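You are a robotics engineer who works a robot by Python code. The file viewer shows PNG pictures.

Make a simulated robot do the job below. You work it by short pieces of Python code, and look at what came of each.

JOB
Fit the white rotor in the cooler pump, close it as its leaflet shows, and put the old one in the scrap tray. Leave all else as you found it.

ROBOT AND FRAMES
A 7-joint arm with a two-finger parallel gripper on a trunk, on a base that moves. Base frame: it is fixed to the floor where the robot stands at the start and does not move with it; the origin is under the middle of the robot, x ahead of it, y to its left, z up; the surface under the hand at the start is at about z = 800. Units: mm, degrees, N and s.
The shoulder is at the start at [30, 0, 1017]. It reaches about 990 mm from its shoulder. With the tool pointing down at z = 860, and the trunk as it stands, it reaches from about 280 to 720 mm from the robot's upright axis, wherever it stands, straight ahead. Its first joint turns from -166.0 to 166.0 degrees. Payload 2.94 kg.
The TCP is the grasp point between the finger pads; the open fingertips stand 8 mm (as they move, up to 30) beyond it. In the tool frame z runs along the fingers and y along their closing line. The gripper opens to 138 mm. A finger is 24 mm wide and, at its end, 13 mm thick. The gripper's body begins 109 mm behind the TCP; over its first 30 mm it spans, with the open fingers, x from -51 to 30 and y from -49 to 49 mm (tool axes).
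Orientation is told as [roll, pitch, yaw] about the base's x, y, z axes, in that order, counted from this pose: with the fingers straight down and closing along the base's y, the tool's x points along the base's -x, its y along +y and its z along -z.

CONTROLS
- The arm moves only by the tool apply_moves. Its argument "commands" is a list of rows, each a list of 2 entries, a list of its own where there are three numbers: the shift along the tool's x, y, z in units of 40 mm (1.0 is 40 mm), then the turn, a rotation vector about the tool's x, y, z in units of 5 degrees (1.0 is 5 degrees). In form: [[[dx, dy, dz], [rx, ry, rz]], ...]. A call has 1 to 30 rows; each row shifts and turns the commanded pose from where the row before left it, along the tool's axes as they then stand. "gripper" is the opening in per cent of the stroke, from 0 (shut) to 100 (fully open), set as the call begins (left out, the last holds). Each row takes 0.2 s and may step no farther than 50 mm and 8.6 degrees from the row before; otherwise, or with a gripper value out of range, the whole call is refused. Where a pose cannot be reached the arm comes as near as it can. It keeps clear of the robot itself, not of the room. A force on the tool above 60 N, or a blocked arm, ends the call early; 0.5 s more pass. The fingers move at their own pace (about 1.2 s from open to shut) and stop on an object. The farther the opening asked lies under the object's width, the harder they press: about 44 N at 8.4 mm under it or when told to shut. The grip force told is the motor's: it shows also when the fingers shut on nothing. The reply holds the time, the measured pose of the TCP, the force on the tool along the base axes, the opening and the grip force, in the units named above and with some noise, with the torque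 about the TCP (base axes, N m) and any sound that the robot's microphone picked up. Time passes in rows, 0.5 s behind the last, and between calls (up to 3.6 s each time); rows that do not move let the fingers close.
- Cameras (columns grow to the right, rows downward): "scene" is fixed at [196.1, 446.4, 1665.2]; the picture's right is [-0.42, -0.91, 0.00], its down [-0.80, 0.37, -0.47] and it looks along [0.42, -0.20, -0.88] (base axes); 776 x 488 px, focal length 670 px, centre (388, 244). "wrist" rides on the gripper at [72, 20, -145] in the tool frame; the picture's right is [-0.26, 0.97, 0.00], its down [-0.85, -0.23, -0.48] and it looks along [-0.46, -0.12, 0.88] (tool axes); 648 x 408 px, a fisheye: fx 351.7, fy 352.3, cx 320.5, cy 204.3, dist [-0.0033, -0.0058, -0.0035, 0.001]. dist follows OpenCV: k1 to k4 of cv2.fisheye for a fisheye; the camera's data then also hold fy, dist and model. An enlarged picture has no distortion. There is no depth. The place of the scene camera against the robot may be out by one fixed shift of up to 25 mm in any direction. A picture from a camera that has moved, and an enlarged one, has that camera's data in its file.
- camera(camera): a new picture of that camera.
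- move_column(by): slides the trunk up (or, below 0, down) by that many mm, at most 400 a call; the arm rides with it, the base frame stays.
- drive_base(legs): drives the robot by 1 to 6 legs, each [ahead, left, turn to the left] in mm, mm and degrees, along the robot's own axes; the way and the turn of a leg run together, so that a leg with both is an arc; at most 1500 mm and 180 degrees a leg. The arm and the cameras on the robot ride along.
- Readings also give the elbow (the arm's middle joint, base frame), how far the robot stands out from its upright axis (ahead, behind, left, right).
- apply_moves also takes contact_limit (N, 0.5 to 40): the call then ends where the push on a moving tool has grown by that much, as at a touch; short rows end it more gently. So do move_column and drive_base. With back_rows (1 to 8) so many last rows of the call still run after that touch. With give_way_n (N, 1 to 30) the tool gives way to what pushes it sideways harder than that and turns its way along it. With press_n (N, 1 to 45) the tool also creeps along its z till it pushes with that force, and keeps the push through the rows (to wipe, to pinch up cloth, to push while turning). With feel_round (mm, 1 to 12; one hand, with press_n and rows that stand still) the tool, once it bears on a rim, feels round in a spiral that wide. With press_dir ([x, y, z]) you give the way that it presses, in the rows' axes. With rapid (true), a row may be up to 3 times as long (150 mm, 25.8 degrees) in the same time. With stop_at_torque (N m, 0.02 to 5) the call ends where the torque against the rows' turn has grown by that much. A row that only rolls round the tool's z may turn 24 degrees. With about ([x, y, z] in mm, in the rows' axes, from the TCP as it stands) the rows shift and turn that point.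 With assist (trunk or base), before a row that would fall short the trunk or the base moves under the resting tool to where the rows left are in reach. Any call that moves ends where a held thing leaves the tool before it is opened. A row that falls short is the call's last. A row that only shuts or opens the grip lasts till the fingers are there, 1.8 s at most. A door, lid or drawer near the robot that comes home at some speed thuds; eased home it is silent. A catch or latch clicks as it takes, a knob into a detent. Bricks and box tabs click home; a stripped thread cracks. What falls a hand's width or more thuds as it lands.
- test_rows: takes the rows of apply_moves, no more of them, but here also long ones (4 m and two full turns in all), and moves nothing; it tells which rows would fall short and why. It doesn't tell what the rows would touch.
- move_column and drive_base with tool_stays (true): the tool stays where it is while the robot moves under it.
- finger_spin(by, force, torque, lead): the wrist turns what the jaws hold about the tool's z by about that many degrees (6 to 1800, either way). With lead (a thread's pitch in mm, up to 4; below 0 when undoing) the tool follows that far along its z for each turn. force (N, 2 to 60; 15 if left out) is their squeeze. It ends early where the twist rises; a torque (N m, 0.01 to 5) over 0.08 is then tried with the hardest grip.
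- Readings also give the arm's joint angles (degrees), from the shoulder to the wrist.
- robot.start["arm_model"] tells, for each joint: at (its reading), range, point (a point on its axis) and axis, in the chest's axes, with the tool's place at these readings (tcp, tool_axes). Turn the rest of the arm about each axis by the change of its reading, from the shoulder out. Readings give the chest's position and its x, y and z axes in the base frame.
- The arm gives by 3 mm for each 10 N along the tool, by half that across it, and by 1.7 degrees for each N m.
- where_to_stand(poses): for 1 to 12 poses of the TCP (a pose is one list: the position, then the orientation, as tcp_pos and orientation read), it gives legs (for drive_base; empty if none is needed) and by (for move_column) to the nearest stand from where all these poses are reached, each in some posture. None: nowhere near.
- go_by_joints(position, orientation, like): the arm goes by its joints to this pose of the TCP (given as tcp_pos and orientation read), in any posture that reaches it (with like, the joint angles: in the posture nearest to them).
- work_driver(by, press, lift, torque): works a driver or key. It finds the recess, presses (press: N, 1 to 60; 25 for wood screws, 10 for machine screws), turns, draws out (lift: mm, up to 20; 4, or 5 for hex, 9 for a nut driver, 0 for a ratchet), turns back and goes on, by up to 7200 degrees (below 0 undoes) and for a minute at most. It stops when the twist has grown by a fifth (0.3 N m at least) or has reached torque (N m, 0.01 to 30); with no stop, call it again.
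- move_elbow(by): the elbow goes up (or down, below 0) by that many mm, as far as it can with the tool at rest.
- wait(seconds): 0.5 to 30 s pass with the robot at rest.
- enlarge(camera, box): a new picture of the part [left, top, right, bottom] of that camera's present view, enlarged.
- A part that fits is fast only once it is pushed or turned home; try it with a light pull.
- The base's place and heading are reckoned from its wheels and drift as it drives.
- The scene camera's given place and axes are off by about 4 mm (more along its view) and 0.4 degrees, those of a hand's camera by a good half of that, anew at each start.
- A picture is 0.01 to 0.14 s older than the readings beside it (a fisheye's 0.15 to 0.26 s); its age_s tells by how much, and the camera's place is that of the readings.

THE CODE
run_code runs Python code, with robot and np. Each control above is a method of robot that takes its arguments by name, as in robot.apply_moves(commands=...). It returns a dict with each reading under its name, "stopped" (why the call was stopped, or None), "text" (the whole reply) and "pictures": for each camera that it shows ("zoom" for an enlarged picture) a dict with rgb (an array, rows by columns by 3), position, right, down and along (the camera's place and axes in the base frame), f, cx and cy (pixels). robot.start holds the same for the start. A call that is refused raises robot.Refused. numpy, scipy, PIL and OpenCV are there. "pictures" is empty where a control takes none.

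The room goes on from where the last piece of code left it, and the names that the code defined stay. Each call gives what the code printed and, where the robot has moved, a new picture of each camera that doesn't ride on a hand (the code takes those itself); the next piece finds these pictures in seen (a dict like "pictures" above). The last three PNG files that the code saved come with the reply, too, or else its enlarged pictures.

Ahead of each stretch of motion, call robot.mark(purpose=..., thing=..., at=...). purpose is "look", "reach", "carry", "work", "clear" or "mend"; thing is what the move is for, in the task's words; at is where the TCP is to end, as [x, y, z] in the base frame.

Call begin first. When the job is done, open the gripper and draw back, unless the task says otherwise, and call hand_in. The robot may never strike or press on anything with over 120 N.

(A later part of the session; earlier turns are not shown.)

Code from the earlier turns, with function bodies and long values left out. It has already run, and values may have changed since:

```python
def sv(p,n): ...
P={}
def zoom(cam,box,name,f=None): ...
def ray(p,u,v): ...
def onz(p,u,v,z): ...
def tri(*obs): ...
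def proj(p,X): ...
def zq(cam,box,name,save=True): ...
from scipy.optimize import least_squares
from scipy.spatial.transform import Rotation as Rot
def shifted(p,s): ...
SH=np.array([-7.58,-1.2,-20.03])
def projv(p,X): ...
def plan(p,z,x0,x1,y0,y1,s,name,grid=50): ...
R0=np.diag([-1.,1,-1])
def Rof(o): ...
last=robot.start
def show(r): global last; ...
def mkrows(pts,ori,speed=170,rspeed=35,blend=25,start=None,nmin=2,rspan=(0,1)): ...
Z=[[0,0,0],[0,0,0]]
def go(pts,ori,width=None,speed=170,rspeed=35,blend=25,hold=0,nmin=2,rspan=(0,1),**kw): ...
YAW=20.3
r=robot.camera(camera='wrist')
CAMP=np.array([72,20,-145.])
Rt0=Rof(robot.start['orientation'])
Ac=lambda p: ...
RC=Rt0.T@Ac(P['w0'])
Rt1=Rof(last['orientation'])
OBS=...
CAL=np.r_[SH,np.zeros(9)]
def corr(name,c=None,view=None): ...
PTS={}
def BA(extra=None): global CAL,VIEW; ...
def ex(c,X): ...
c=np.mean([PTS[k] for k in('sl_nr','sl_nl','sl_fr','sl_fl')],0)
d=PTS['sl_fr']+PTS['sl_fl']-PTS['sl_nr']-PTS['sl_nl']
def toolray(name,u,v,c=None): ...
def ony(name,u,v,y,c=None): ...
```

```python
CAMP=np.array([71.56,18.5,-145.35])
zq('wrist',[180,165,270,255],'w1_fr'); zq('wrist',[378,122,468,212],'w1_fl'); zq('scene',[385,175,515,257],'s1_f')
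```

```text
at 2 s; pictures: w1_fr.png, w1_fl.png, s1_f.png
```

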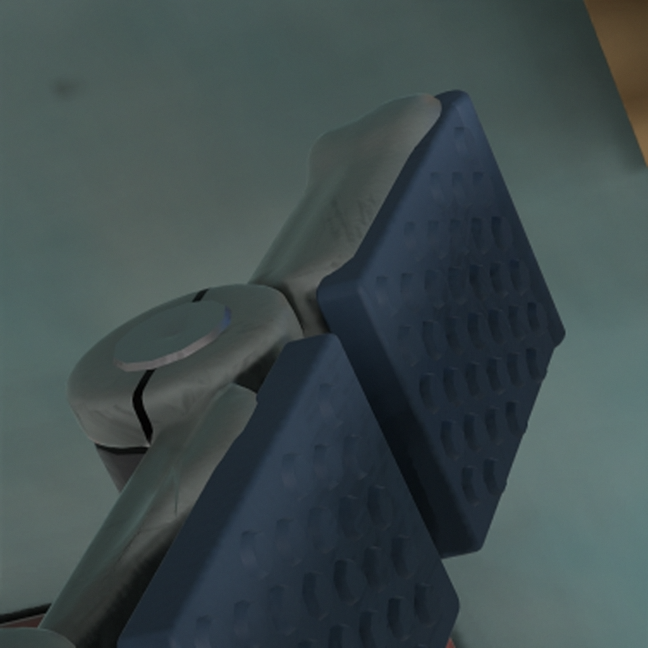

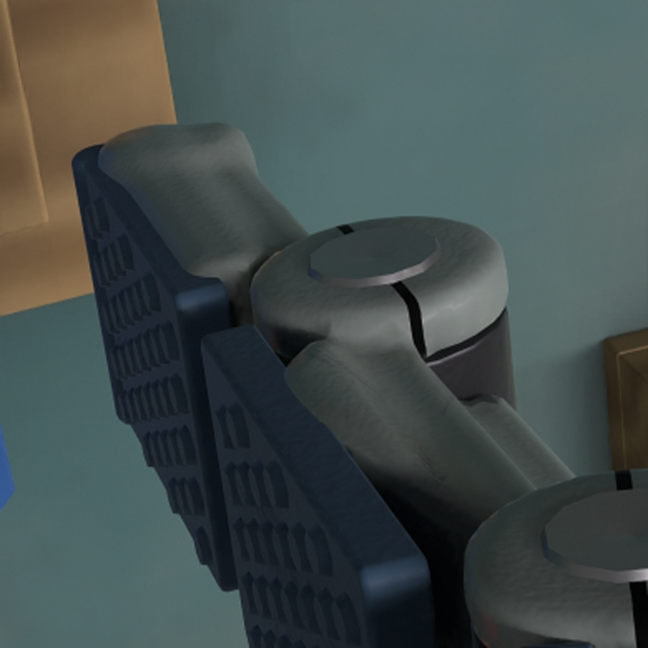

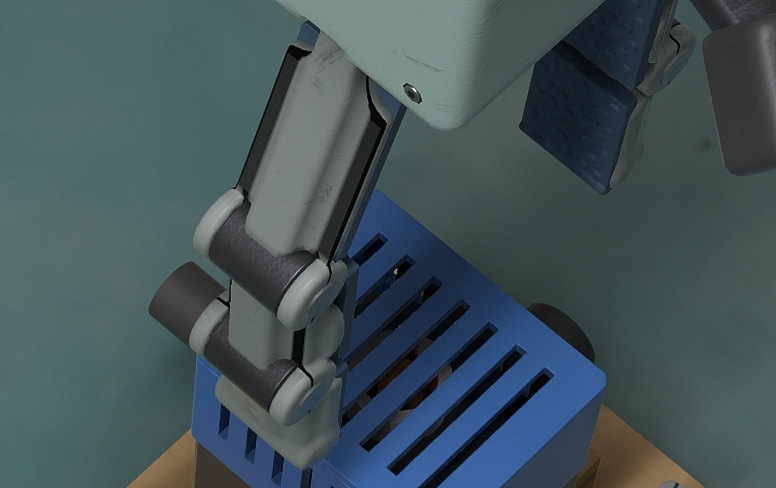

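```python
def toolcam(name,c):
    p=P[name];q=corr(name,c);Rt=Ac(p)@RC.T;q=dict(q)
    q['right'],q['down'],q['along']=(Rt.T@Ac(q)).T;q['position']=CAMP+c[6:9];return q
def tcpof(name):
    p=P[name];Rt=Ac(p)@RC.T;return p['position']-Rt@CAMP,Rt
FP=np.array([12,27.,30,12.5,52,-8,10,40.1])
def fing(c,f):
    a,zt,L,dx,dy,dz,zt0,h=f;o=[]
    fr=toolcam('w1_fr',c);fl=toolcam('w1_fl',c)
    for cam,X,uv,s in ((fr,(a,-h,zt),(468,90),2.5),(fl,(a,h,zt),(71,154),2.5),(fr,(-a,-h,zt),(567,337),2.5),(fl,(-a,h,zt),(117,418),2.5),
      (fr,(a,-h,zt-L),(358,285),3),(fl,(a,h,zt-L),(177,297),3),(fr,(-a,-h,zt-L),(482,552),2.5),(fl,(-a,h,zt-L),(221,593),2.5),
      (fr,(dx,-dy,dz),(171,333),1.5),(fl,(dx,dy,dz),(373,251),1.5),
      (toolcam('g2',c),(a,-h-29,zt0),(489,62),1.5),(toolcam('g2',c),(-a,-h-29,zt0),(528,140),1.5),(toolcam('w_pump',c),(a,h+29,zt0),(505,218),2),(toolcam('w_pump',c),(-a,h+29,zt0),(517,388),2)):
        o.append((proj(cam,X)-uv)/s)
    t,Rt=tcpof('w1');sc=corr('s1_f',c)
    for X,uv in (((a,-h,zt),(605,194)),((-a,-h,zt),(519,129)),((dx,dy,dz),(315,398))): o.append((proj(sc,t+Rt@X)-uv)/2)
    o.append([(h-40.1)/.3])
    return np.concatenate(o)
def BA(extra=None):
    global CAL,FP
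    keys=list(OBS);names=sorted({o[0] for k in keys for o in OBS[k]})
    vk=lambda n:tuple(P[n]['position'])
    views=sorted({vk(n) for n in names if n[0]=='w'})
    X0=[tri(*[(corr(n),u,v) for n,u,v in OBS[k]])[0] for k in keys]
    sig=np.r_[[15]*3,[.3]*3,[1.6]*3,[.18]*3];m=12+len(FP);e=m+6*len(views)
    def res(x):
        c=x[:12];V=x[m:e].reshape(-1,6);X=x[e:].reshape(-1,3)
        C={n:corr(n,c,V[views.index(vk(n))] if n[0]=='w' else None) for n in names}
        o=[c/sig,(V/np.array([.2,.2,.2,.04,.04,.04])).ravel(),fing(c,x[12:m])]
        for k,x_ in zip(keys,X):
            for n,u,v in OBS[k]: o.append((proj(C[n],x_)-[u,v])/0.9)
        if extra: o.append(extra(c,dict(zip(keys,X))))
        return np.concatenate(o)
    r=least_squares(res,np.r_[CAL,FP,np.zeros(6*len(views)),np.ravel(X0)])
    CAL=r.x[:12];FP=r.x[12:m];sd=np.sqrt(np.diag(np.linalg.inv(r.jac.T@r.jac)))
    print('cal',CAL,'\nsd',sd[:12],'cost',r.cost,len(r.fun),'max',abs(r.fun).max(),'\nFP',FP,fing(CAL,FP))
    for k,x,s in zip(keys,r.x[e:].reshape(-1,3),sd[e:].reshape(-1,3)): PTS[k]=x;print(k,x,s)
BA(ex)
c=np.mean([PTS[k] for k in('sl_nr','sl_nl','sl_fr','sl_fl')],0);print('centre',c,(PTS['sc_nl']+PTS['sc_fr'])/2)
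# strainer lower edge
print(tri((corr('s_pump'),410,444),(corr('w_pump'),360,237),(corr('w1_pump'),402,201)))
print(tri((corr('s_pump'),432,373),(corr('w_pump'),396,286),(corr('w1_pump'),417,232)))
print('table',tri((corr('s_pump2'),360,461),(corr('w_pump'),393,60),(corr('w1_pump'),504,69)), tri((corr('s_rotor'),354,442),(corr('w_rotor'),282,175),(corr('w1_rotor'),385,134)))
```

```text
cal [-12.98   6.86  -8.58  -0.18  -0.04  -0.04   2.65   0.43  -0.13   0.34
   0.38  -0.01] 
sd [2.84 3.38 3.19 0.2  0.22 0.08 0.42 0.34 1.59 0.11 0.1  0.05] cost 70.89427716375442 122 max 3.5991700083855753 
FP [11.95 30.82 33.89 13.36 54.08 -6.43 12.24 40.93] [-2.62  0.32  1.63 -0.88 -2.79 -1.24  1.82 -2.27  3.44 -0.66 -3.6   1.5
  3.19  1.71 -2.34  2.79  0.03 -0.25  0.15  0.12 -1.09  0.4  -0.58 -0.16
  0.53 -0.57  1.33 -2.41 -0.69  0.62  0.33 -0.84 -0.06 -0.34  2.78]
sl_nr [506.69 175.13 891.02] [0.43 0.26 1.82]
sl_nl [492.06 215.1  891.02] [0.41 0.24 1.82]
sl_fr [554.89 193.15 891.01] [0.53 0.27 1.82]
sl_fl [540.   233.03 891.02] [0.5  0.27 1.82]
sc_nl [461.9  243.86 805.9 ] [0.52 0.37 2.03]
sc_nr [502.91 134.46 805.9 ] [0.59 0.46 2.03]
sc_fr [583.75 164.98 805.9 ] [0.82 0.45 2.03]
rot [574.03 385.22 860.12] [0.73 0.77 2.02]
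b_nl [546.4  397.74 812.04] [0.71 0.85 2.16]
b_nr [561.3  357.92 812.02] [0.75 0.71 2.16]
centre [523.41 204.1  891.02] [522.82 204.42 805.9 ]
(array([481.63, 219.62, 851.64]), [array([-0.5, -0.1, -0.1]), array([ 0.4, -0.2,  0.1]), array([0.1, 0.2, 0. ])])
(array([481.38, 218.85, 889.08]), [array([0.3, 0.3, 0. ]), array([0.2, 0. , 0.1]), array([-0.5, -0.3, -0.1])])
table (array([452.83, 247.76, 795.33]), [array([-0. ,  0.3, -0.1]), array([0.5, 0.3, 0.2]), array([-0.5, -0.6, -0.1])]) (array([537.37, 401.54, 794.39]), [array([-0.1,  0.1, -0. ]), array([0.5, 0. , 0.3]), array([-0.5, -0.1, -0.2])])
at 2 s; pictures: none, as the robot has not moved
```

```python
YAW=20.45; C=np.array([523.2,204.2])
robot.mark(purpose='reach',thing='strainer of the cooler pump',at=[*C,896])
go([[*C,932],[*C,896]],[0,0,YAW],speed=90,hold=1)
zq('wrist',[170,60,470,300],'w2')
show(robot.apply_moves(commands=[Z]*3,gripper=50/138*100))
zq('wrist',[170,60,470,300],'w3');zq('scene',[380,200,520,320],'s3')
```

```text
t 3.1 tcp [523.1, 205.5, 895.3] ori [0.0, 0.0, 20.5] F [0.6, 0.3, 0.3] T [-0.01, 0.02, 0.0] w 80.2 gf 0.1 stop None
  q [-19.5, 30.6, 4.3, 88.9, -2.5, 60.6, 3.9] base [0.5, 2.0, -0.1] chest [-0.3, 0.2, 1017.4]
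  >> ["joints allow a turn about the tool's z of: [210.0, -210.0]"]
t 4.3 tcp [524.8, 202.2, 894.6] ori [0.0, -0.3, 20.5] F [0.0, -3.5, 0.1] T [-0.1, -0.24, 0.01] w 58.1 gf 34.1 stop None
  q [-19.2, 30.4, 4.3, 89.3, -2.4, 60.1, 3.6] base [0.5, 2.0, -0.1] chest [-0.3, -0.0, 1017.4]
  >> ['mean force: [0.15, -1.88, -0.04]', "joints allow a turn about the tool's z of: [210.0, -210.0]"]
at 4 s; pictures: scene, w2.png, w3.png, s3.png
```

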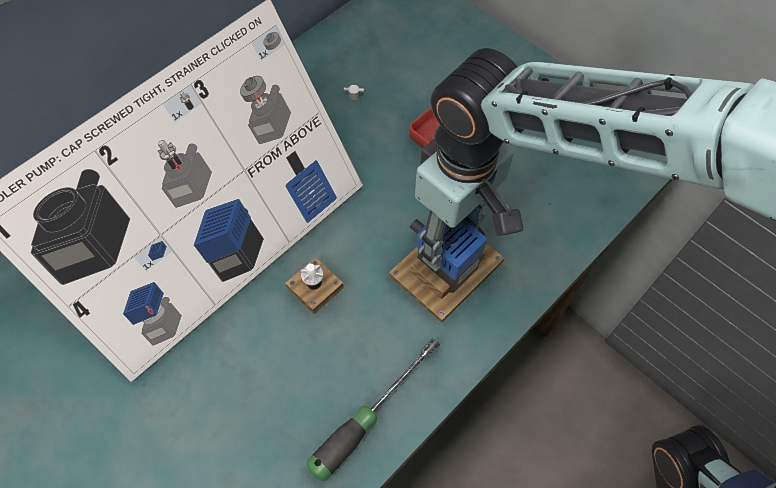

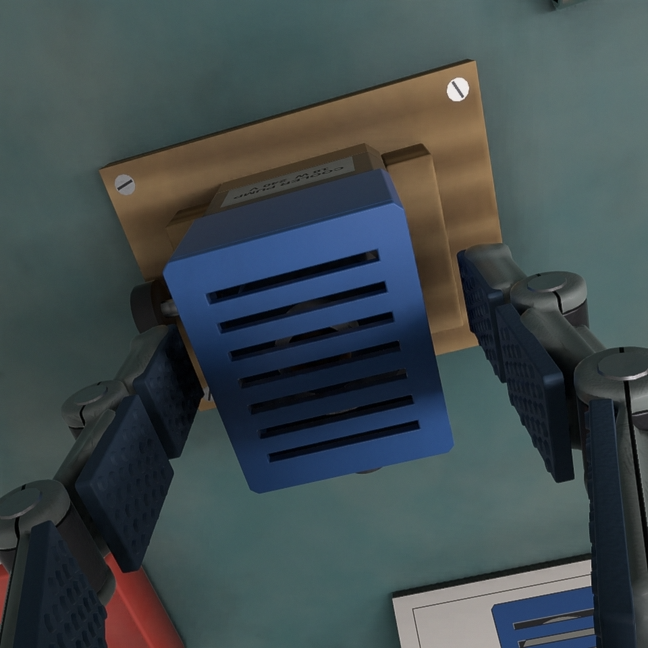

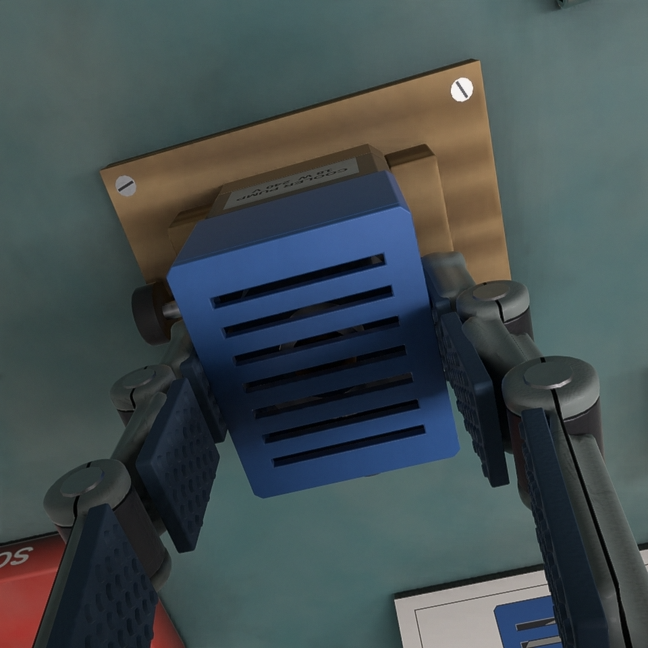

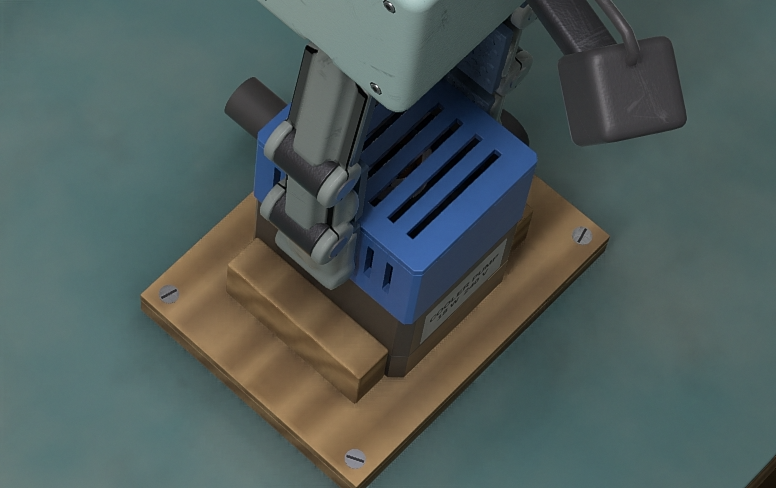

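```python
def eul(R): return Rot.from_matrix(R@R0).as_euler('xyz',degrees=True)
for n in ('w0','w1','w2','w3'):
    t,R=tcpof(n);print(n,t,eul(R),P[n]['position'])
G_STR=dict(last)
robot.mark(purpose='work',thing='strainer: pull it off the pump',at=[524.3,203,912])
rows=[[[0,0,-d/40],[0,0,0]] for d in (1,1.5,2,2,2,2,2,2,2,1.5)]
show(robot.apply_moves(commands=rows))
zq('wrist',[170,60,470,300],'w4');zq('scene',[380,200,520,320],'s4')
t,R=tcpof('w4');print(t,eul(R))
```

```text
w0 [ 431.96  133.93 1030.67] [-0.1  0.   0. ] [ 360.4  152.7 1176. ]
w1 [522.96 200.31 956.78] [-0.11 -0.17 20.11] [ 448.9  193.2 1101.9]
w2 [523.23 203.82 896.33] [-0.18  0.06 20.5 ] [ 449.7  196.6 1041.7]
w3 [522.96 203.94 895.9 ] [ 0.09 -0.3  20.44] [ 448.8  195.8 1040.9]
t 6.7 tcp [523.4, 204.8, 912.9] ori [0.6, -0.1, 20.5] F [-0.8, 1.1, -0.5] T [0.04, -0.01, -0.01] w 58.2 gf 36.8 stop None
  q [-19.0, 29.6, 4.5, 87.5, -2.0, 63.0, 3.3] base [0.5, 2.0, -0.1] chest [-0.3, 0.2, 1017.4]
  >> ["joints allow a turn about the tool's z of: [210.0, -210.0]", 'heard: pop']
[523.7  204.92 912.69] [ 0.43  0.01 20.56]
at 7 s; pictures: scene, w4.png, s4.png
```

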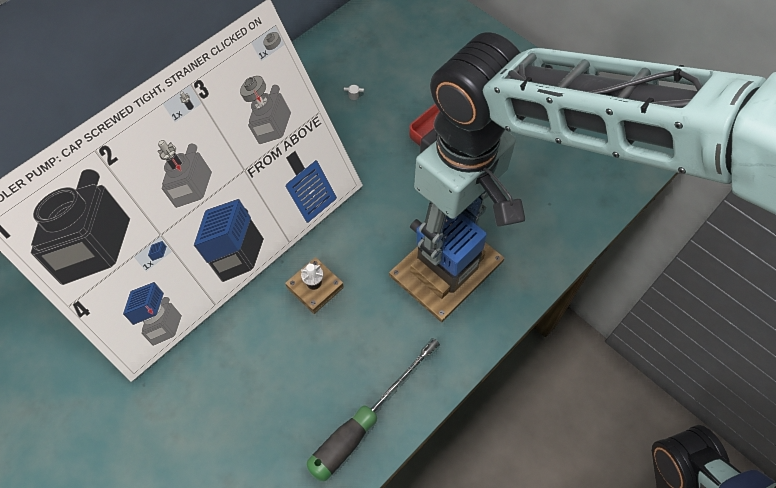

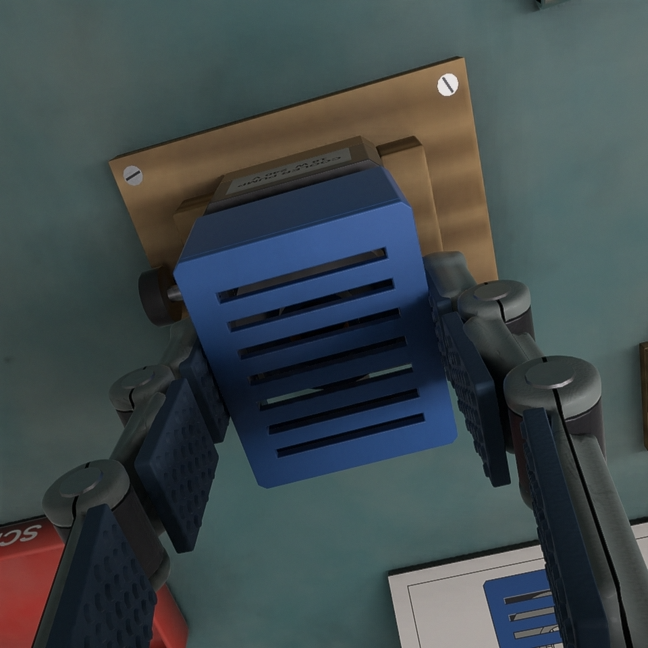

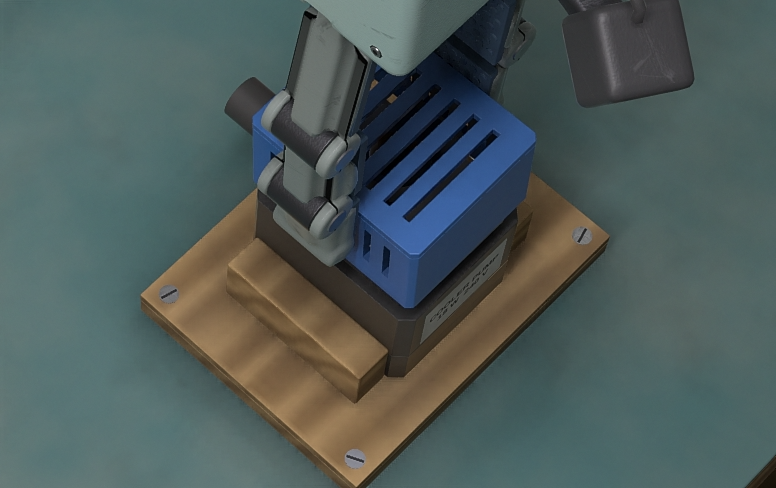

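```python
LOG=[]
def now():
    P['wtmp']=robot.camera(camera='wrist')['pictures']['wrist'];t,R=tcpof('wtmp');return t,eul(R)
OBS['sl_nr']+= [('w2',206,293)];OBS['sl_nl']+=[('w2',378,249)];OBS['sl_fr']+=[('w2',270,462)];OBS['sl_fl']+=[('w2',420,429)]
OBS['sc_nl']+=[('w2',457.5,89.5),('s3',355,459)];OBS['sc_nr']+=[('w2',124.5,185),('s3',582,235)]
BA(ex)
cS=np.mean([PTS[k] for k in('sl_nr','sl_nl','sl_fr','sl_fl')],0);print(cS)
Rp=Rot.from_euler('z',YAW,degrees=True).as_matrix()
M={k:Rp.T@(PTS[k]-cS) for k in('sl_nr','sl_nl','sl_fr','sl_fl')}
M['low']=Rp.T@(tri((corr('s_pump'),410,444),(corr('w_pump'),360,237),(corr('w1_pump'),402,201))[0]-cS)
print(M)
def pnp(obs,x0):
    def res(x):
        R=Rp@Rot.from_rotvec(np.radians(x[3:])).as_matrix()
        return np.concatenate([proj(corr(n),x[:3]+R@M[k])-[u,v] for n,k,u,v in obs])
    r=least_squares(res,np.r_[x0,0,0,0]);print(r.x,abs(r.fun).max());return r.x
pnp([('w3','sl_nr',211,298),('w3','sl_nl',383,253),('w3','sl_fr',275,467),('w3','sl_fl',426,433),('w3','low',387,171)],cS)
pnp([('w4','sl_nr',216,292),('w4','sl_nl',385,247),('w4','sl_fr',279,457),('w4','sl_fl',425,422),('w4','low',382,165),('s4','sl_nl',408,222),('s4','sl_nr',499,135),('s4','low',414,308)],cS)
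```

```text
cal [-10.29   8.76  -8.96  -0.26   0.17  -0.07   2.04   0.96  -0.24   0.4
   0.18  -0.05] 
sd [2.49 2.74 2.9  0.16 0.18 0.07 0.39 0.31 1.59 0.1  0.09 0.05] cost 86.78346707766192 144 max 3.9668735105937762 
FP [11.9  30.16 33.84 13.14 54.01 -6.71 11.72 40.79] [-2.34  0.32  1.71 -0.87 -2.5  -1.34  2.07 -2.25  3.1  -0.7  -3.97  1.52
  2.84  1.61 -2.54  2.92 -0.08 -0.34  0.07  0.18 -1.1   0.26 -0.62 -0.38
  0.87 -0.86  1.81 -2.64 -1.23  0.36 -0.1  -1.07 -0.31 -0.49  2.29]
sl_nr [507.13 174.41 890.01] [0.38 0.2  1.75]
sl_nl [492.45 214.46 890.01] [0.36 0.19 1.75]
sl_fr [555.34 192.46 889.99] [0.47 0.21 1.75]
sl_fl [540.48 232.35 890.  ] [0.44 0.22 1.75]
sc_nl [462.02 242.94 804.91] [0.43 0.3  1.91]
sc_nr [503.13 133.15 804.92] [0.49 0.37 1.91]
sc_fr [584.11 163.8  804.91] [0.71 0.37 1.91]
rot [574.49 384.51 858.82] [0.66 0.69 1.93]
b_nl [546.81 396.91 810.63] [0.63 0.76 2.03]
b_nr [561.73 357.1  810.62] [0.66 0.63 2.03]
[523.85 203.42 890.  ]
{'sl_nr': array([-25.8 , -21.34,   0.01]), 'sl_nl': array([-25.57,  21.31,   0.01]), 'sl_fr': array([ 25.68, -21.27,  -0.01]), 'sl_fl': array([25.69, 21.3 , -0.  ]), 'low': array([-33.89,  29.47, -38.69])}
[523.59 204.13 890.95  -2.06   1.12   0.13] 3.069078372168576
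[524.03 205.92 903.34  -4.52   3.43  -0.09] 4.472709222237029
at 7 s; pictures: none, as the robot has not moved
```

```python
def go(pts,ori,width=None,speed=170,rspeed=35,blend=25,hold=0,nmin=2,rspan=(0,1),start=None,**kw):
    st=start if start is not None else now()
    rows=mkrows(pts,ori,speed,rspeed,blend,start=st,nmin=nmin,rspan=rspan)+[Z]*hold
    if width is not None: kw['gripper']=width/138*100
    r=show(robot.apply_moves(commands=rows,**kw));t,o=now();print('  cam-pose',t,o);LOG.append((np.array(r['tcp_pos']),t,o));return r
PK=np.array([562.,50.])
robot.mark(purpose='carry',thing='strainer: park it on the table',at=[*PK,842])
go([[523.7,204.5,975],[*PK,960],[*PK,853]],[0,0,YAW],speed=150,blend=28)
zq('wrist',[170,60,470,300],'w5')
P['w5f']=robot.camera(camera='wrist')['pictures']['wrist'];sv(P['w5f'],'w5f.png')
go([[*PK,834]],[0,0,YAW],speed=14,contact_limit=4)
zq('scene',[385,215,515,297],'s5')
```

```text
t 10.0 tcp [561.6, 51.1, 853.5] ori [0.0, 0.0, 20.4] F [-0.6, 0.1, -0.4] T [-0.01, -0.01, 0.04] w 58.2 gf 36.4 stop None
  q [-4.5, 33.7, 1.3, 91.3, -1.0, 55.0, -14.3] base [0.5, 2.0, -0.1] chest [-0.4, 0.2, 1017.4]
  >> ["joints allow a turn about the tool's z of: [230.0, -200.0]"]
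  cam-pose [562.56  51.26 852.5 ] [-0.17  0.   20.45]
t 11.8 tcp [563.1, 49.7, 844.4] ori [0.0, -0.1, 20.4] F [0.2, -0.4, 1.4] T [0.05, -0.01, -0.01] w 58.2 gf 36.4 stop stopped in row 7: the force on the tool changed by as much as was asked; the commanded pose now lies on the row's line, as far along as the tool got
  q [-4.4, 34.4, 1.3, 91.8, -1.0, 53.8, -14.4] base [0.5, 2.0, -0.1] chest [-0.4, 0.2, 1017.3]
  >> ["joints allow a turn about the tool's z of: [230.0, -200.0]", "stopped in row 7: the force on the tool changed by as much as was asked; the commanded pose now lies on the row's line, as far along as the tool got"]
  cam-pose [562.69  50.88 844.46] [-0.19 -0.13 20.41]
at 12 s; pictures: scene, w5.png, w5f.png, s5.png
```

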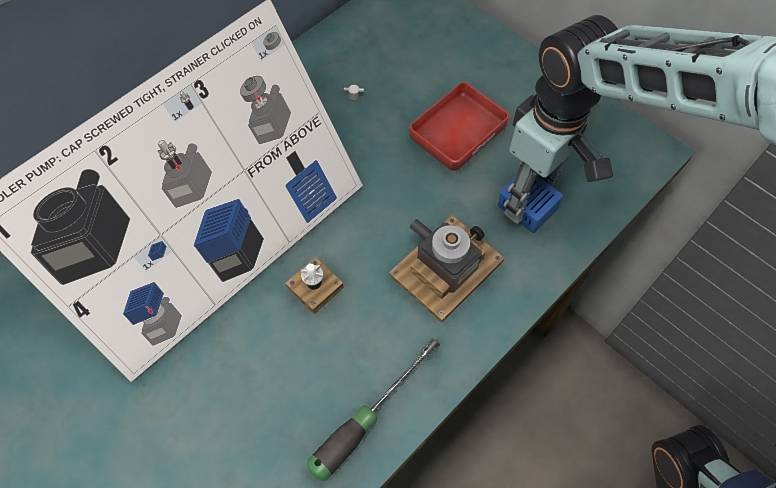

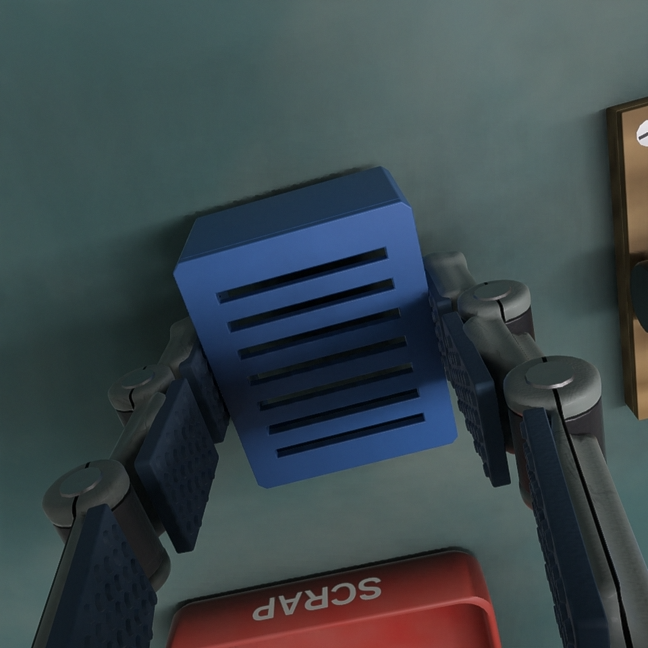

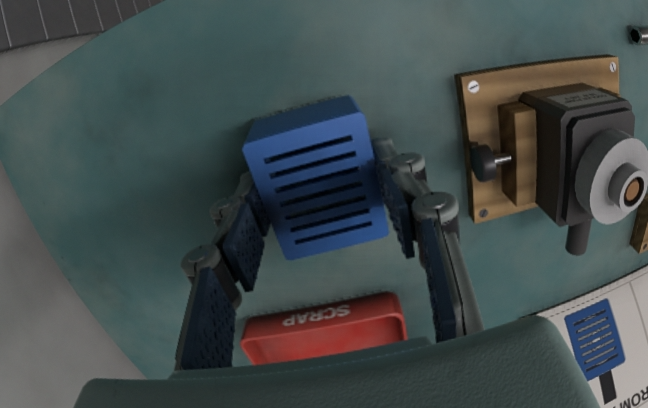

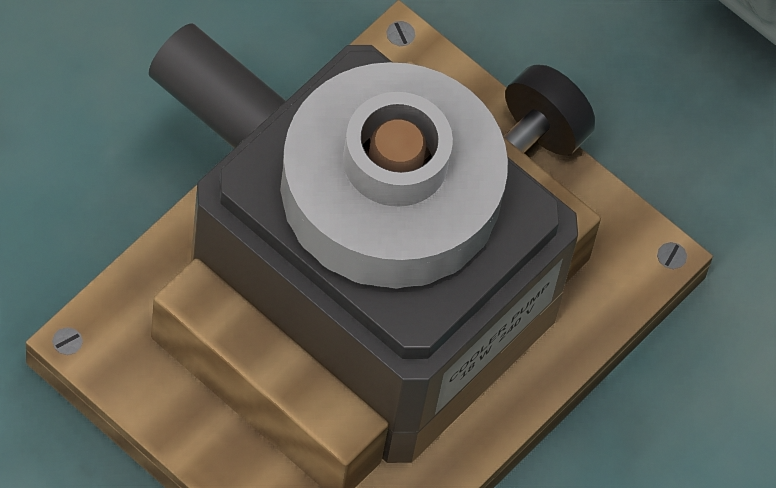

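```python
zq('wrist',[450,50,648,265],'w6');zq('wrist',[565,125,648,235],'w6c');zq('scene',[470,165,600,247],'s6')
```

```text
at 12 s; pictures: w6.png, w6c.png, s6.png
```

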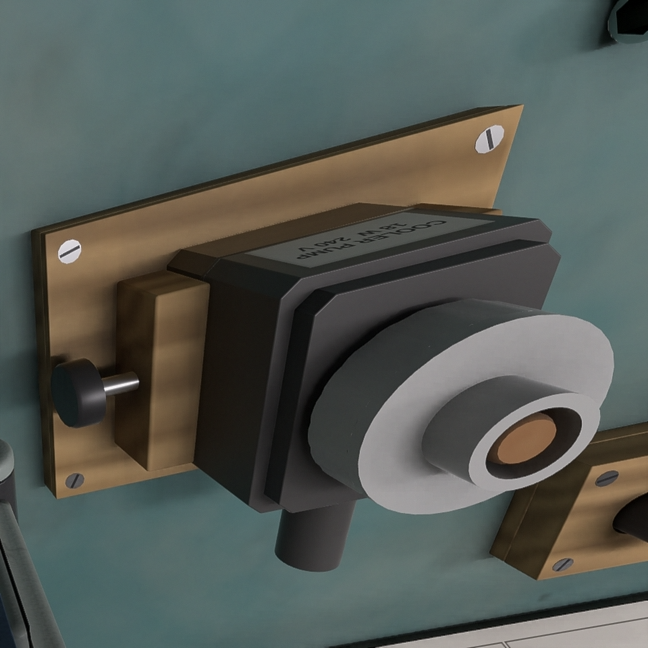

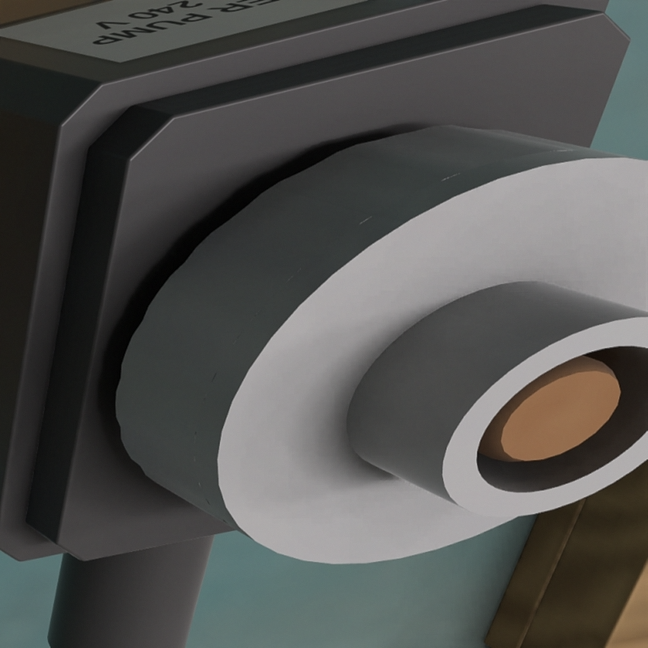

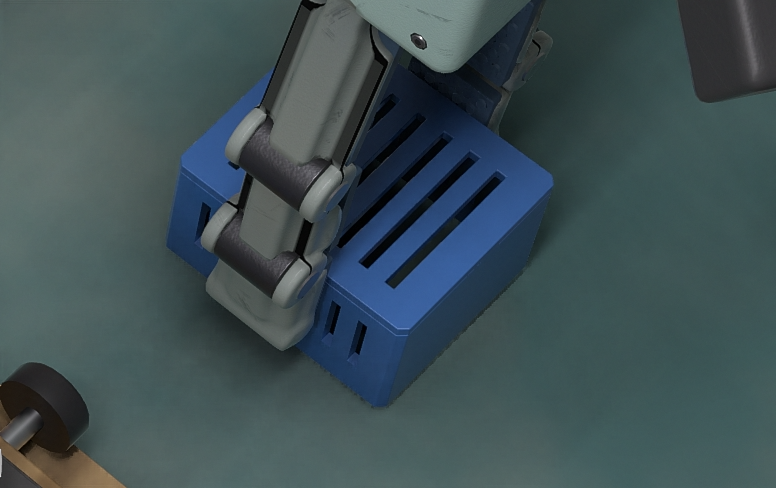

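```python
OBS['sc_nl']+=[('w6',489,139)];OBS['sc_nr']+=[('w6',69.5,251),('s5',672,255.5)];OBS['sc_fr']+=[('w6',74.5,481),('s5',400.5,33.5)]
OBS['b_nr']+=[('w6',607,479)];OBS['b_fr']=[('w6',563,565),('s_rotor',359,137)]
BA(ex)
def circ(obs,x0,fix={}):
    def res(x):
        o=[]
        for n,pts in obs.items():
            c=corr(n)
            for u,v in pts:
                X=onz(c,u,v,x[2]);d=X[:2]-x[:2];Y=np.r_[x[:2]+d/np.linalg.norm(d)*x[3],x[2]]
                o.append(np.sign(np.linalg.norm(d)-x[3])*np.linalg.norm(proj(c,Y)-[u,v]))
        return np.r_[o,[(x[k]-v)*100 for k,v in fix.items()]]
    r=least_squares(res,x0);print('circle',r.x,'res',abs(r.fun).max().round(1));return r.x
circ({'s5':[(284,160),(396,62.5),(507.5,160),(396,259),(317,230),(475,230)],'w6':[(358,467),(415,514),(613,362),(555,315),(440,356)],'w6c':[(218,462),(340,563),(610,157),(400,228)]},[523,204,875,24])
circ({'s5':[(347,138),(400,92),(452.5,138),(400,185)],'w6':[(469,467),(500,491),(600,414),(565,392)],'w6c':[(443,470),(505,516),(640,317)]},[523,204,885,11])
circ({'s5':[(374.5,140),(399,119),(423.5,140),(399,162)],'w6c':[(500,440),(527,461),(620,390),(590,368)]},[523,204,882,5])
circ({'s5':[(390,288),(355,283),(430,281),(290,228)],'w6c':[(116,410),(135,335),(250,205),(425,127)]},[523,204,860,24])
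print('deck',tri((corr('s5'),560,205),(corr('w6c'),176,116)),tri((corr('s5'),405,346),(corr('w6c'),630,41)))
```

```text
cal [-10.73   7.55 -13.75  -0.08   0.13  -0.09   2.48   0.72  -0.35   0.25
   0.28  -0.08] 
sd [1.72 2.14 2.25 0.12 0.14 0.07 0.36 0.26 1.59 0.08 0.07 0.05] cost 97.85777128299321 167 max 3.7450040403916396 
FP [11.91 29.64 33.65 13.33 53.85 -7.38 11.38 40.76] [-2.58  0.12  1.91 -0.76 -2.74 -1.45  2.07 -2.08  3.29 -0.82 -3.75  1.78
  3.01  1.41 -2.55  3.11 -0.35 -0.8   0.01  0.69 -1.19  0.05 -0.7  -0.59
  0.99 -0.67  1.72 -2.51 -1.13  0.59 -0.24 -0.98 -0.5  -0.38  2.2 ]
sl_nr [506.92 174.67 891.78] [0.34 0.18 1.68]
sl_nl [492.29 214.43 891.78] [0.33 0.19 1.68]
sl_fr [554.87 192.64 891.77] [0.38 0.19 1.68]
sl_fl [540.05 232.28 891.78] [0.37 0.21 1.68]
sc_nl [462.15 242.76 808.08] [0.38 0.27 1.66]
sc_nr [502.97 134.01 808.11] [0.38 0.23 1.67]
sc_fr [583.48 164.35 808.07] [0.45 0.26 1.67]
rot [573.52 383.41 861.53] [0.47 0.47 1.72]
b_nl [546.14 395.72 813.66] [0.46 0.48 1.73]
b_nr [561.03 356.18 813.64] [0.46 0.42 1.72]
b_fr [600.46 370.72 813.64] [0.53 0.51 1.73]
circle [523.74 204.04 877.21  24.44] res 3.1
circle [523.71 203.82 887.29  11.47] res 3.1
circle [523.68 203.83 886.07   5.3 ] res 2.5
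circle [523.88 204.3  863.51  24.87] res 2.6
deck (array([502.61, 171.1 , 862.75]), [array([-1.1, -0.2, -0.4]), array([1.1, 0.2, 0.4])]) (array([488.96, 217.85, 860.23]), [array([0.4, 0.1, 0.1]), array([-0.4, -0.1, -0.1])])
at 12 s; pictures: none, as the robot has not moved
```

```python
def onx(name,u,v,x):
    o,d=ray(toolcam(name,CAL),u,v);return o+d*(x-o[0])/d[0]
print(onx('w5',142,378,FP[3]),onx('w5',497,293,FP[3]),onx('w2',97,395,FP[3]),onx('w2',550,284,FP[3]))
C=np.array([523.7,203.9])
robot.mark(purpose='clear',thing='strainer',at=[562.7,50.9,880])
show(robot.apply_moves(commands=[Z],gripper=70/138*100))
zq('wrist',[170,60,470,300],'w7',False)
robot.mark(purpose='reach',thing='cap of the cooler pump',at=[*C,896])
go([[562.7,50.9,945],[*C,950],[*C,925]],[0,0,YAW],speed=170,blend=35)
zq('wrist',[220,70,420,260],'w8');zq('scene',[470,165,600,247],'s8');zq('wrist',[40,150,200,310],'w8s')
```

```text
[ 13.33 -41.22  -5.55] [13.33 43.07 -6.9 ] [ 13.33 -51.71  -8.89] [13.33 54.06 -8.99]
t 12.5 tcp [562.2, 51.1, 843.9] ori [0.1, -0.1, 20.4] F [1.0, 0.0, -0.8] T [0.0, 0.01, -0.02] w 70.3 gf 0.0 stop None
  q [-4.4, 34.4, 1.4, 91.9, -1.0, 53.6, -14.4] base [0.5, 2.0, -0.1] chest [-0.2, 0.2, 1017.4]
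  >> ['mean force: [0.07, -0.06, 0.57]', "joints allow a turn about the tool's z of: [230.0, -200.0]"]
t 15.2 tcp [525.5, 203.0, 925.8] ori [0.0, -0.1, 20.4] F [0.5, -0.1, -0.8] T [-0.01, 0.01, 0.01] w 70.3 gf 0.0 stop None
  q [-18.9, 28.9, 4.8, 86.5, -2.6, 64.7, 3.7] base [0.5, 2.0, -0.1] chest [-0.4, 0.2, 1017.4]
  >> ["joints allow a turn about the tool's z of: [210.0, -210.0]"]
  cam-pose [525.46 203.64 925.34] [-0.27 -0.17 20.5 ]
at 15 s; pictures: scene, w8.png, s8.png, w8s.png
```

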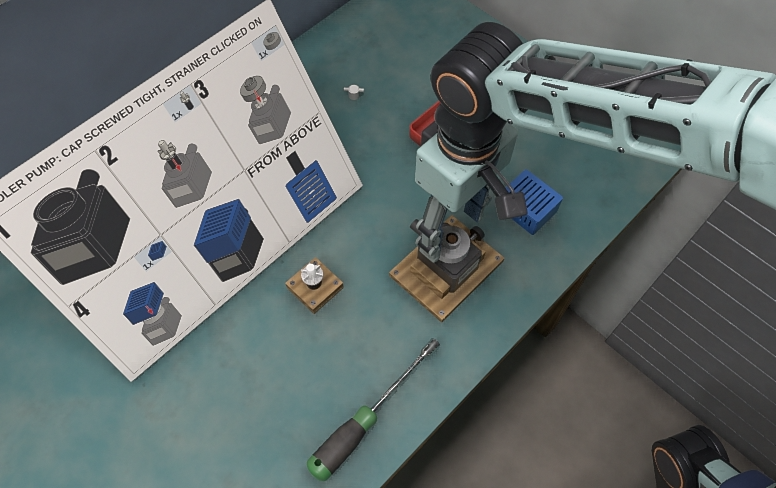

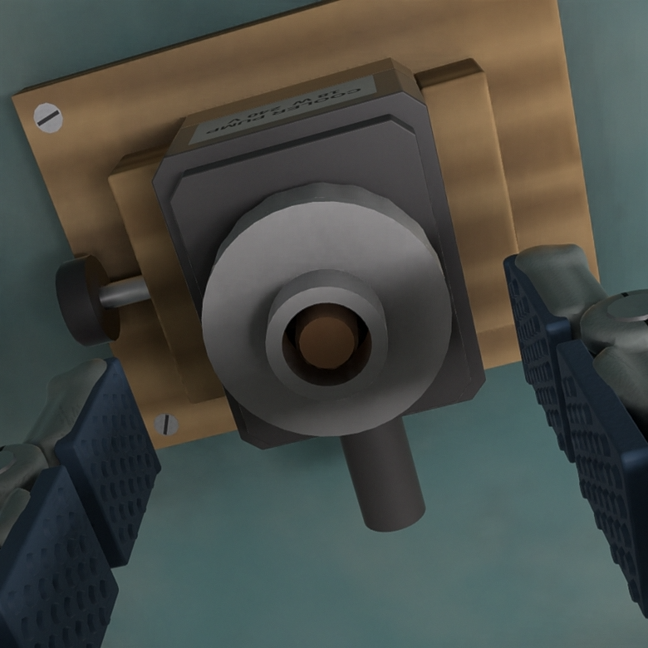

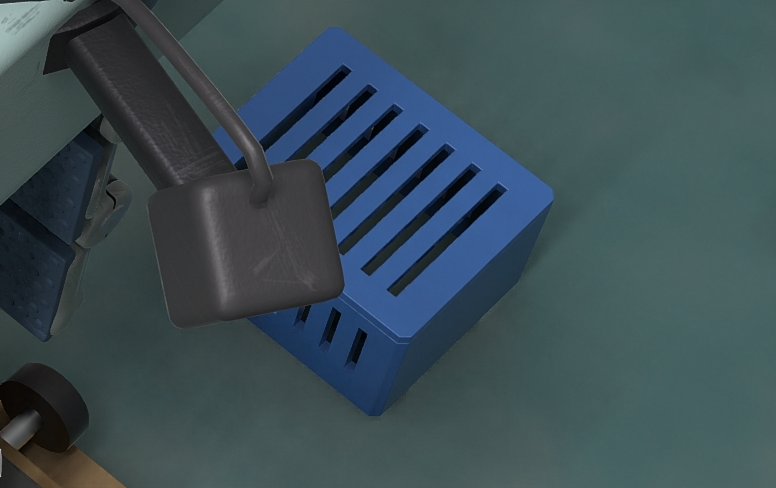

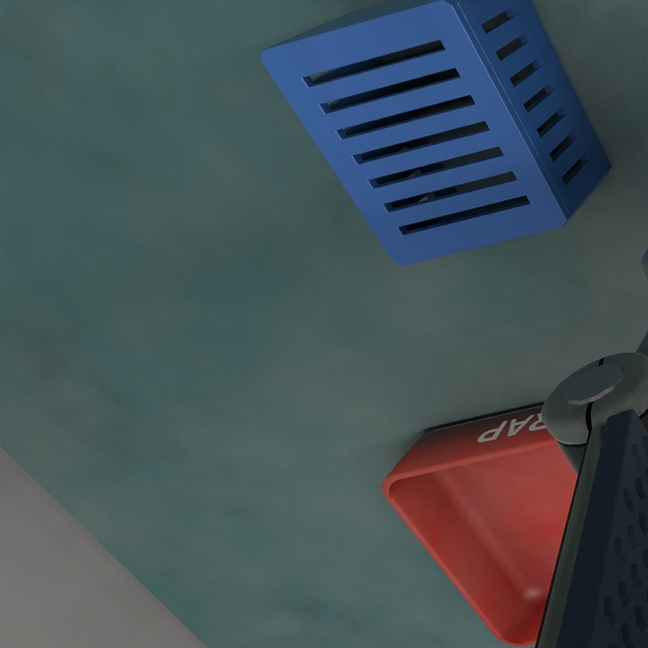

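```python
OBS['sc_nr']+=[('w8',48,118)];OBS['sc_fr']+=[('w8',166,425)]
BA(ex)
o8=[(202.5,320),(327,201),(451,315),(327,436),(243,232),(412,402)]
circ({'w8':o8},[523,204,877,24],{2:877.2})
x=circ({'w8':o8,'s5':[(284,160),(396,62.5),(507.5,160),(396,259),(317,230),(475,230)],'w6':[(358,467),(415,514),(613,362),(555,315),(440,356)],'w6c':[(218,462),(340,563),(610,157),(400,228)]},[523,204,875,24])
circ({'w8':[(282,344),(327,302.5),(372,344),(327,386)]},[523,204,887,8],{2:887.3})
```

```text
cal [-11.67   7.03 -13.55  -0.05   0.06  -0.08   2.52   0.74  -0.38   0.26
   0.28  -0.06] 
sd [1.69 2.12 2.22 0.11 0.14 0.07 0.36 0.25 1.59 0.08 0.07 0.05] cost 102.82043528440936 177 max 3.755209374731218 
FP [11.91 29.76 33.67 13.35 53.88 -7.31 11.46 40.79] [-2.58  0.22  1.89 -0.78 -2.71 -1.37  2.08 -2.11  3.32 -0.76 -3.76  1.72
  3.07  1.47 -2.52  3.04 -0.34 -0.63 -0.06  0.55 -1.15  0.14 -0.64 -0.51
  0.92 -0.68  1.68 -2.51 -0.96  0.72 -0.08 -0.83 -0.5  -0.29  2.31]
sl_nr [506.98 174.75 891.78] [0.34 0.18 1.68]
sl_nl [492.35 214.53 891.78] [0.33 0.18 1.68]
sl_fr [554.95 192.72 891.77] [0.38 0.19 1.68]
sl_fl [540.14 232.37 891.78] [0.37 0.2  1.68]
sc_nl [462.24 242.91 807.99] [0.38 0.26 1.66]
sc_nr [503.13 134.12 808.01] [0.37 0.22 1.66]
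sc_fr [583.72 164.49 807.97] [0.44 0.24 1.66]
rot [573.69 383.6  861.5 ] [0.47 0.45 1.72]
b_nl [546.31 395.95 813.58] [0.46 0.46 1.72]
b_nr [561.21 356.39 813.57] [0.45 0.4  1.72]
b_fr [600.7  370.95 813.57] [0.53 0.49 1.72]
circle [523.73 203.97 877.2   24.35] res 0.9
circle [523.74 204.05 877.21  24.43] res 2.8
circle [523.85 204.04 887.3    8.44] res 0.1
at 15 s; pictures: none, as the robot has not moved
```

```python
C=np.array([523.75,204.0])
robot.mark(purpose='reach',thing='cap of the cooler pump',at=[*C,896.5])
go([[*C,896.5]],[0,0,YAW],width=60,speed=50,hold=1)
zq('wrist',[220,70,420,260],'w9');zq('scene',[385,205,515,287],'s9')
```

```text
t 16.3 tcp [523.4, 205.2, 897.8] ori [0.3, 0.4, 20.5] F [0.8, 0.7, -0.1] T [0.04, 0.02, -0.02] w 60.0 gf 0.0 stop None
  q [-18.8, 30.7, 4.9, 88.6, -2.5, 61.1, 3.7] base [0.5, 2.0, -0.1] chest [-0.2, 0.2, 1017.4]
  >> ["joints allow a turn about the tool's z of: [210.0, -210.0]"]
  cam-pose [522.92 204.02 897.15] [ 0.18  0.35 20.49]
at 16 s; pictures: scene, w9.png, s9.png
```

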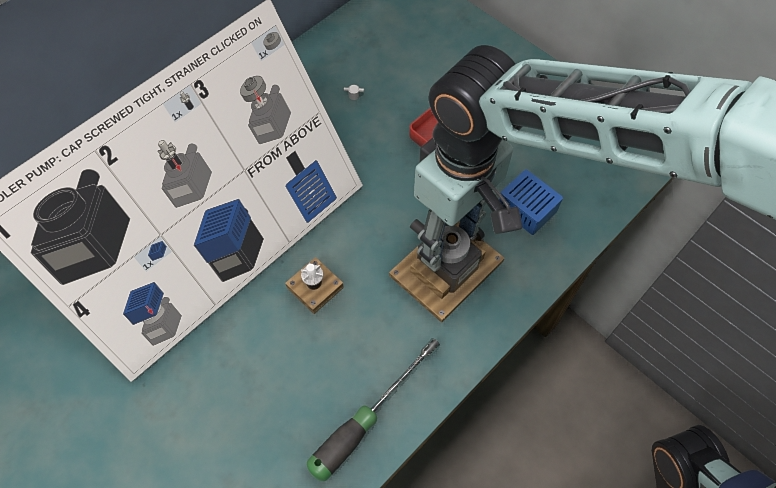

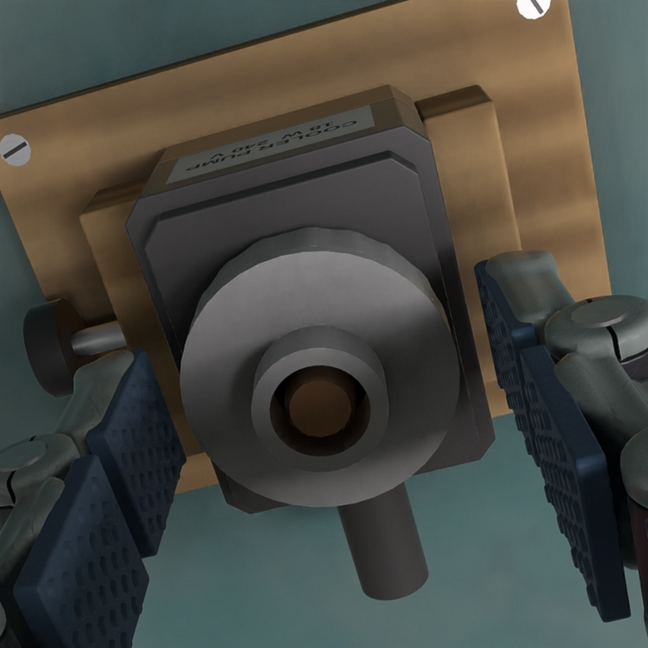

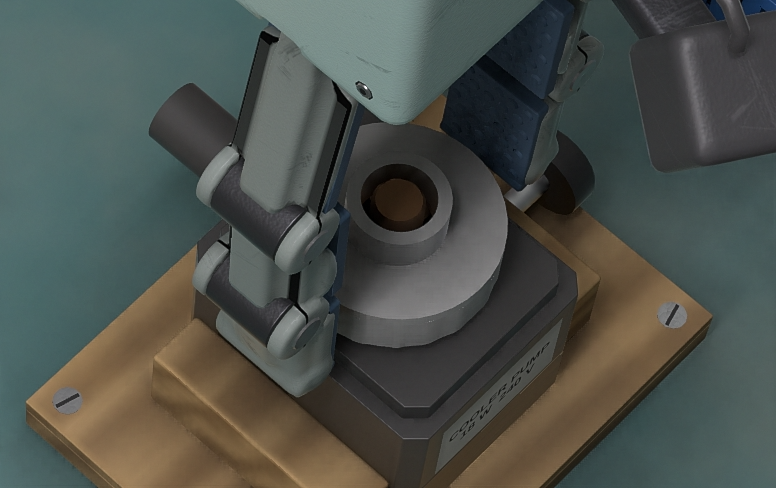

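```python
print(tri((corr('s9'),521,191),(corr('w9'),146,352)),tri((corr('s9'),441,128),(corr('w9'),187,457)))
robot.mark(purpose='work',thing='cap: unscrew it',at=[*C,903])
r=show(robot.finger_spin(by=-360,force=25,torque=2.0,lead=-3));print(now())
zq('wrist',[220,70,420,260],'w10');zq('scene',[385,205,515,287],'s10')
```

```text
(array([522.17, 171.86, 866.88]), [array([-0., -0., -0.]), array([0., 0., 0.])]) (array([545.26, 179.51, 863.3 ]), [array([-0.3,  0.1, -0.2]), array([ 0.3, -0.1,  0.2])])
t 28.7 tcp [523.0, 203.7, 902.2] ori [1.0, -0.5, -159.5] F [0.0, 0.3, -0.4] T [0.02, 0.02, 0.01] w 71.7 gf 0.1 stop None
  q [6.5, 37.1, 43.4, 88.0, -27.8, 66.6, -157.8] base [0.5, 2.0, -0.1] chest [-0.3, 0.2, 1017.4]
  >> ['mean force: [-0.16, -0.29, -0.86]', 'fingers rolled: -360.0', 'strokes: 3']
(array([523.36, 201.84, 901.16]), array([   0.87,   -0.55, -159.6 ]))
at 29 s; pictures: scene, w10.png, s10.png
```

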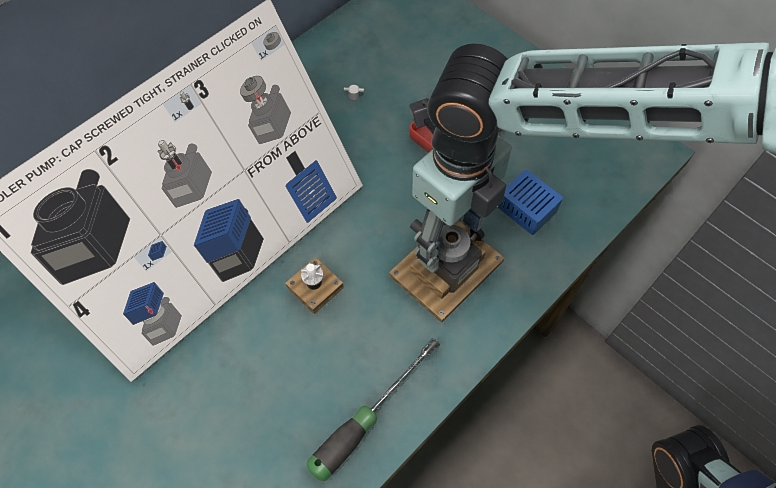

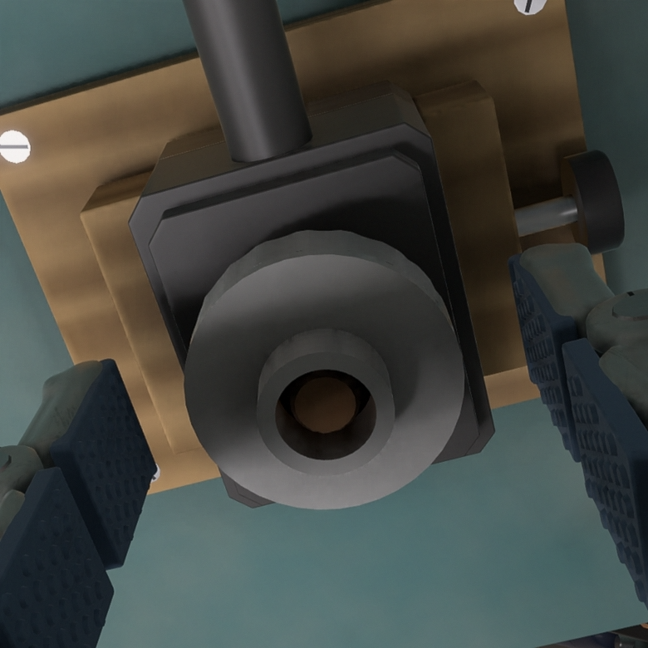

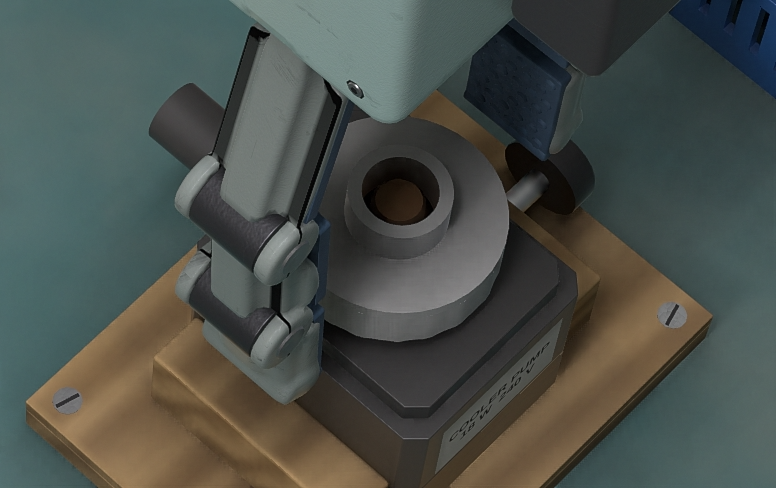

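```python
circ({'w10':[(275,415),(326,369),(377,415),(326,461)],'s10':[(361.5,191),(400,157),(439.5,191),(400,225.5)]},[523,204,890,8])
circ({'w9':[(270,411),(320,365.5),(370.5,411),(320,456)],'s9':[(360.5,198),(399,163.5),(438,198),(399,232)]},[523,204,890,8])
print(onz(corr('s10'),400.5,191,890.3),onz(corr('s9'),399.3,197.8,887.3))
r=show(robot.finger_spin(by=-900,force=20,torque=2.0,lead=-3));print(now())
zq('wrist',[220,70,420,260],'w11');zq('scene',[385,205,515,287],'s11')
```

```text
circle [523.2  202.1  888.98   8.54] res 7.2
circle [523.16 203.38 884.88   8.44] res 3.9
[523.09 204.01 890.3 ] [523.03 204.04 887.3 ]
t 39.4 tcp [524.0, 202.8, 909.0] ori [0.9, -0.6, -149.3] F [0.3, -0.1, 0.6] T [0.0, 0.0, 0.02] w 48.8 gf 43.2 stop it has come off its thread and is still held
  q [7.9, 37.4, 45.9, 87.5, -29.0, 67.9, -167.3] base [0.5, 2.0, -0.1] chest [-0.3, 0.2, 1017.4]
  >> ['fingers rolled: -190.0', 'strokes: 2', 'stopped: it has come off its thread and is still held']
(array([523.56, 202.7 , 907.64]), array([   0.66,   -0.64, -149.37]))
at 39 s; pictures: scene, w11.png, s11.png
```

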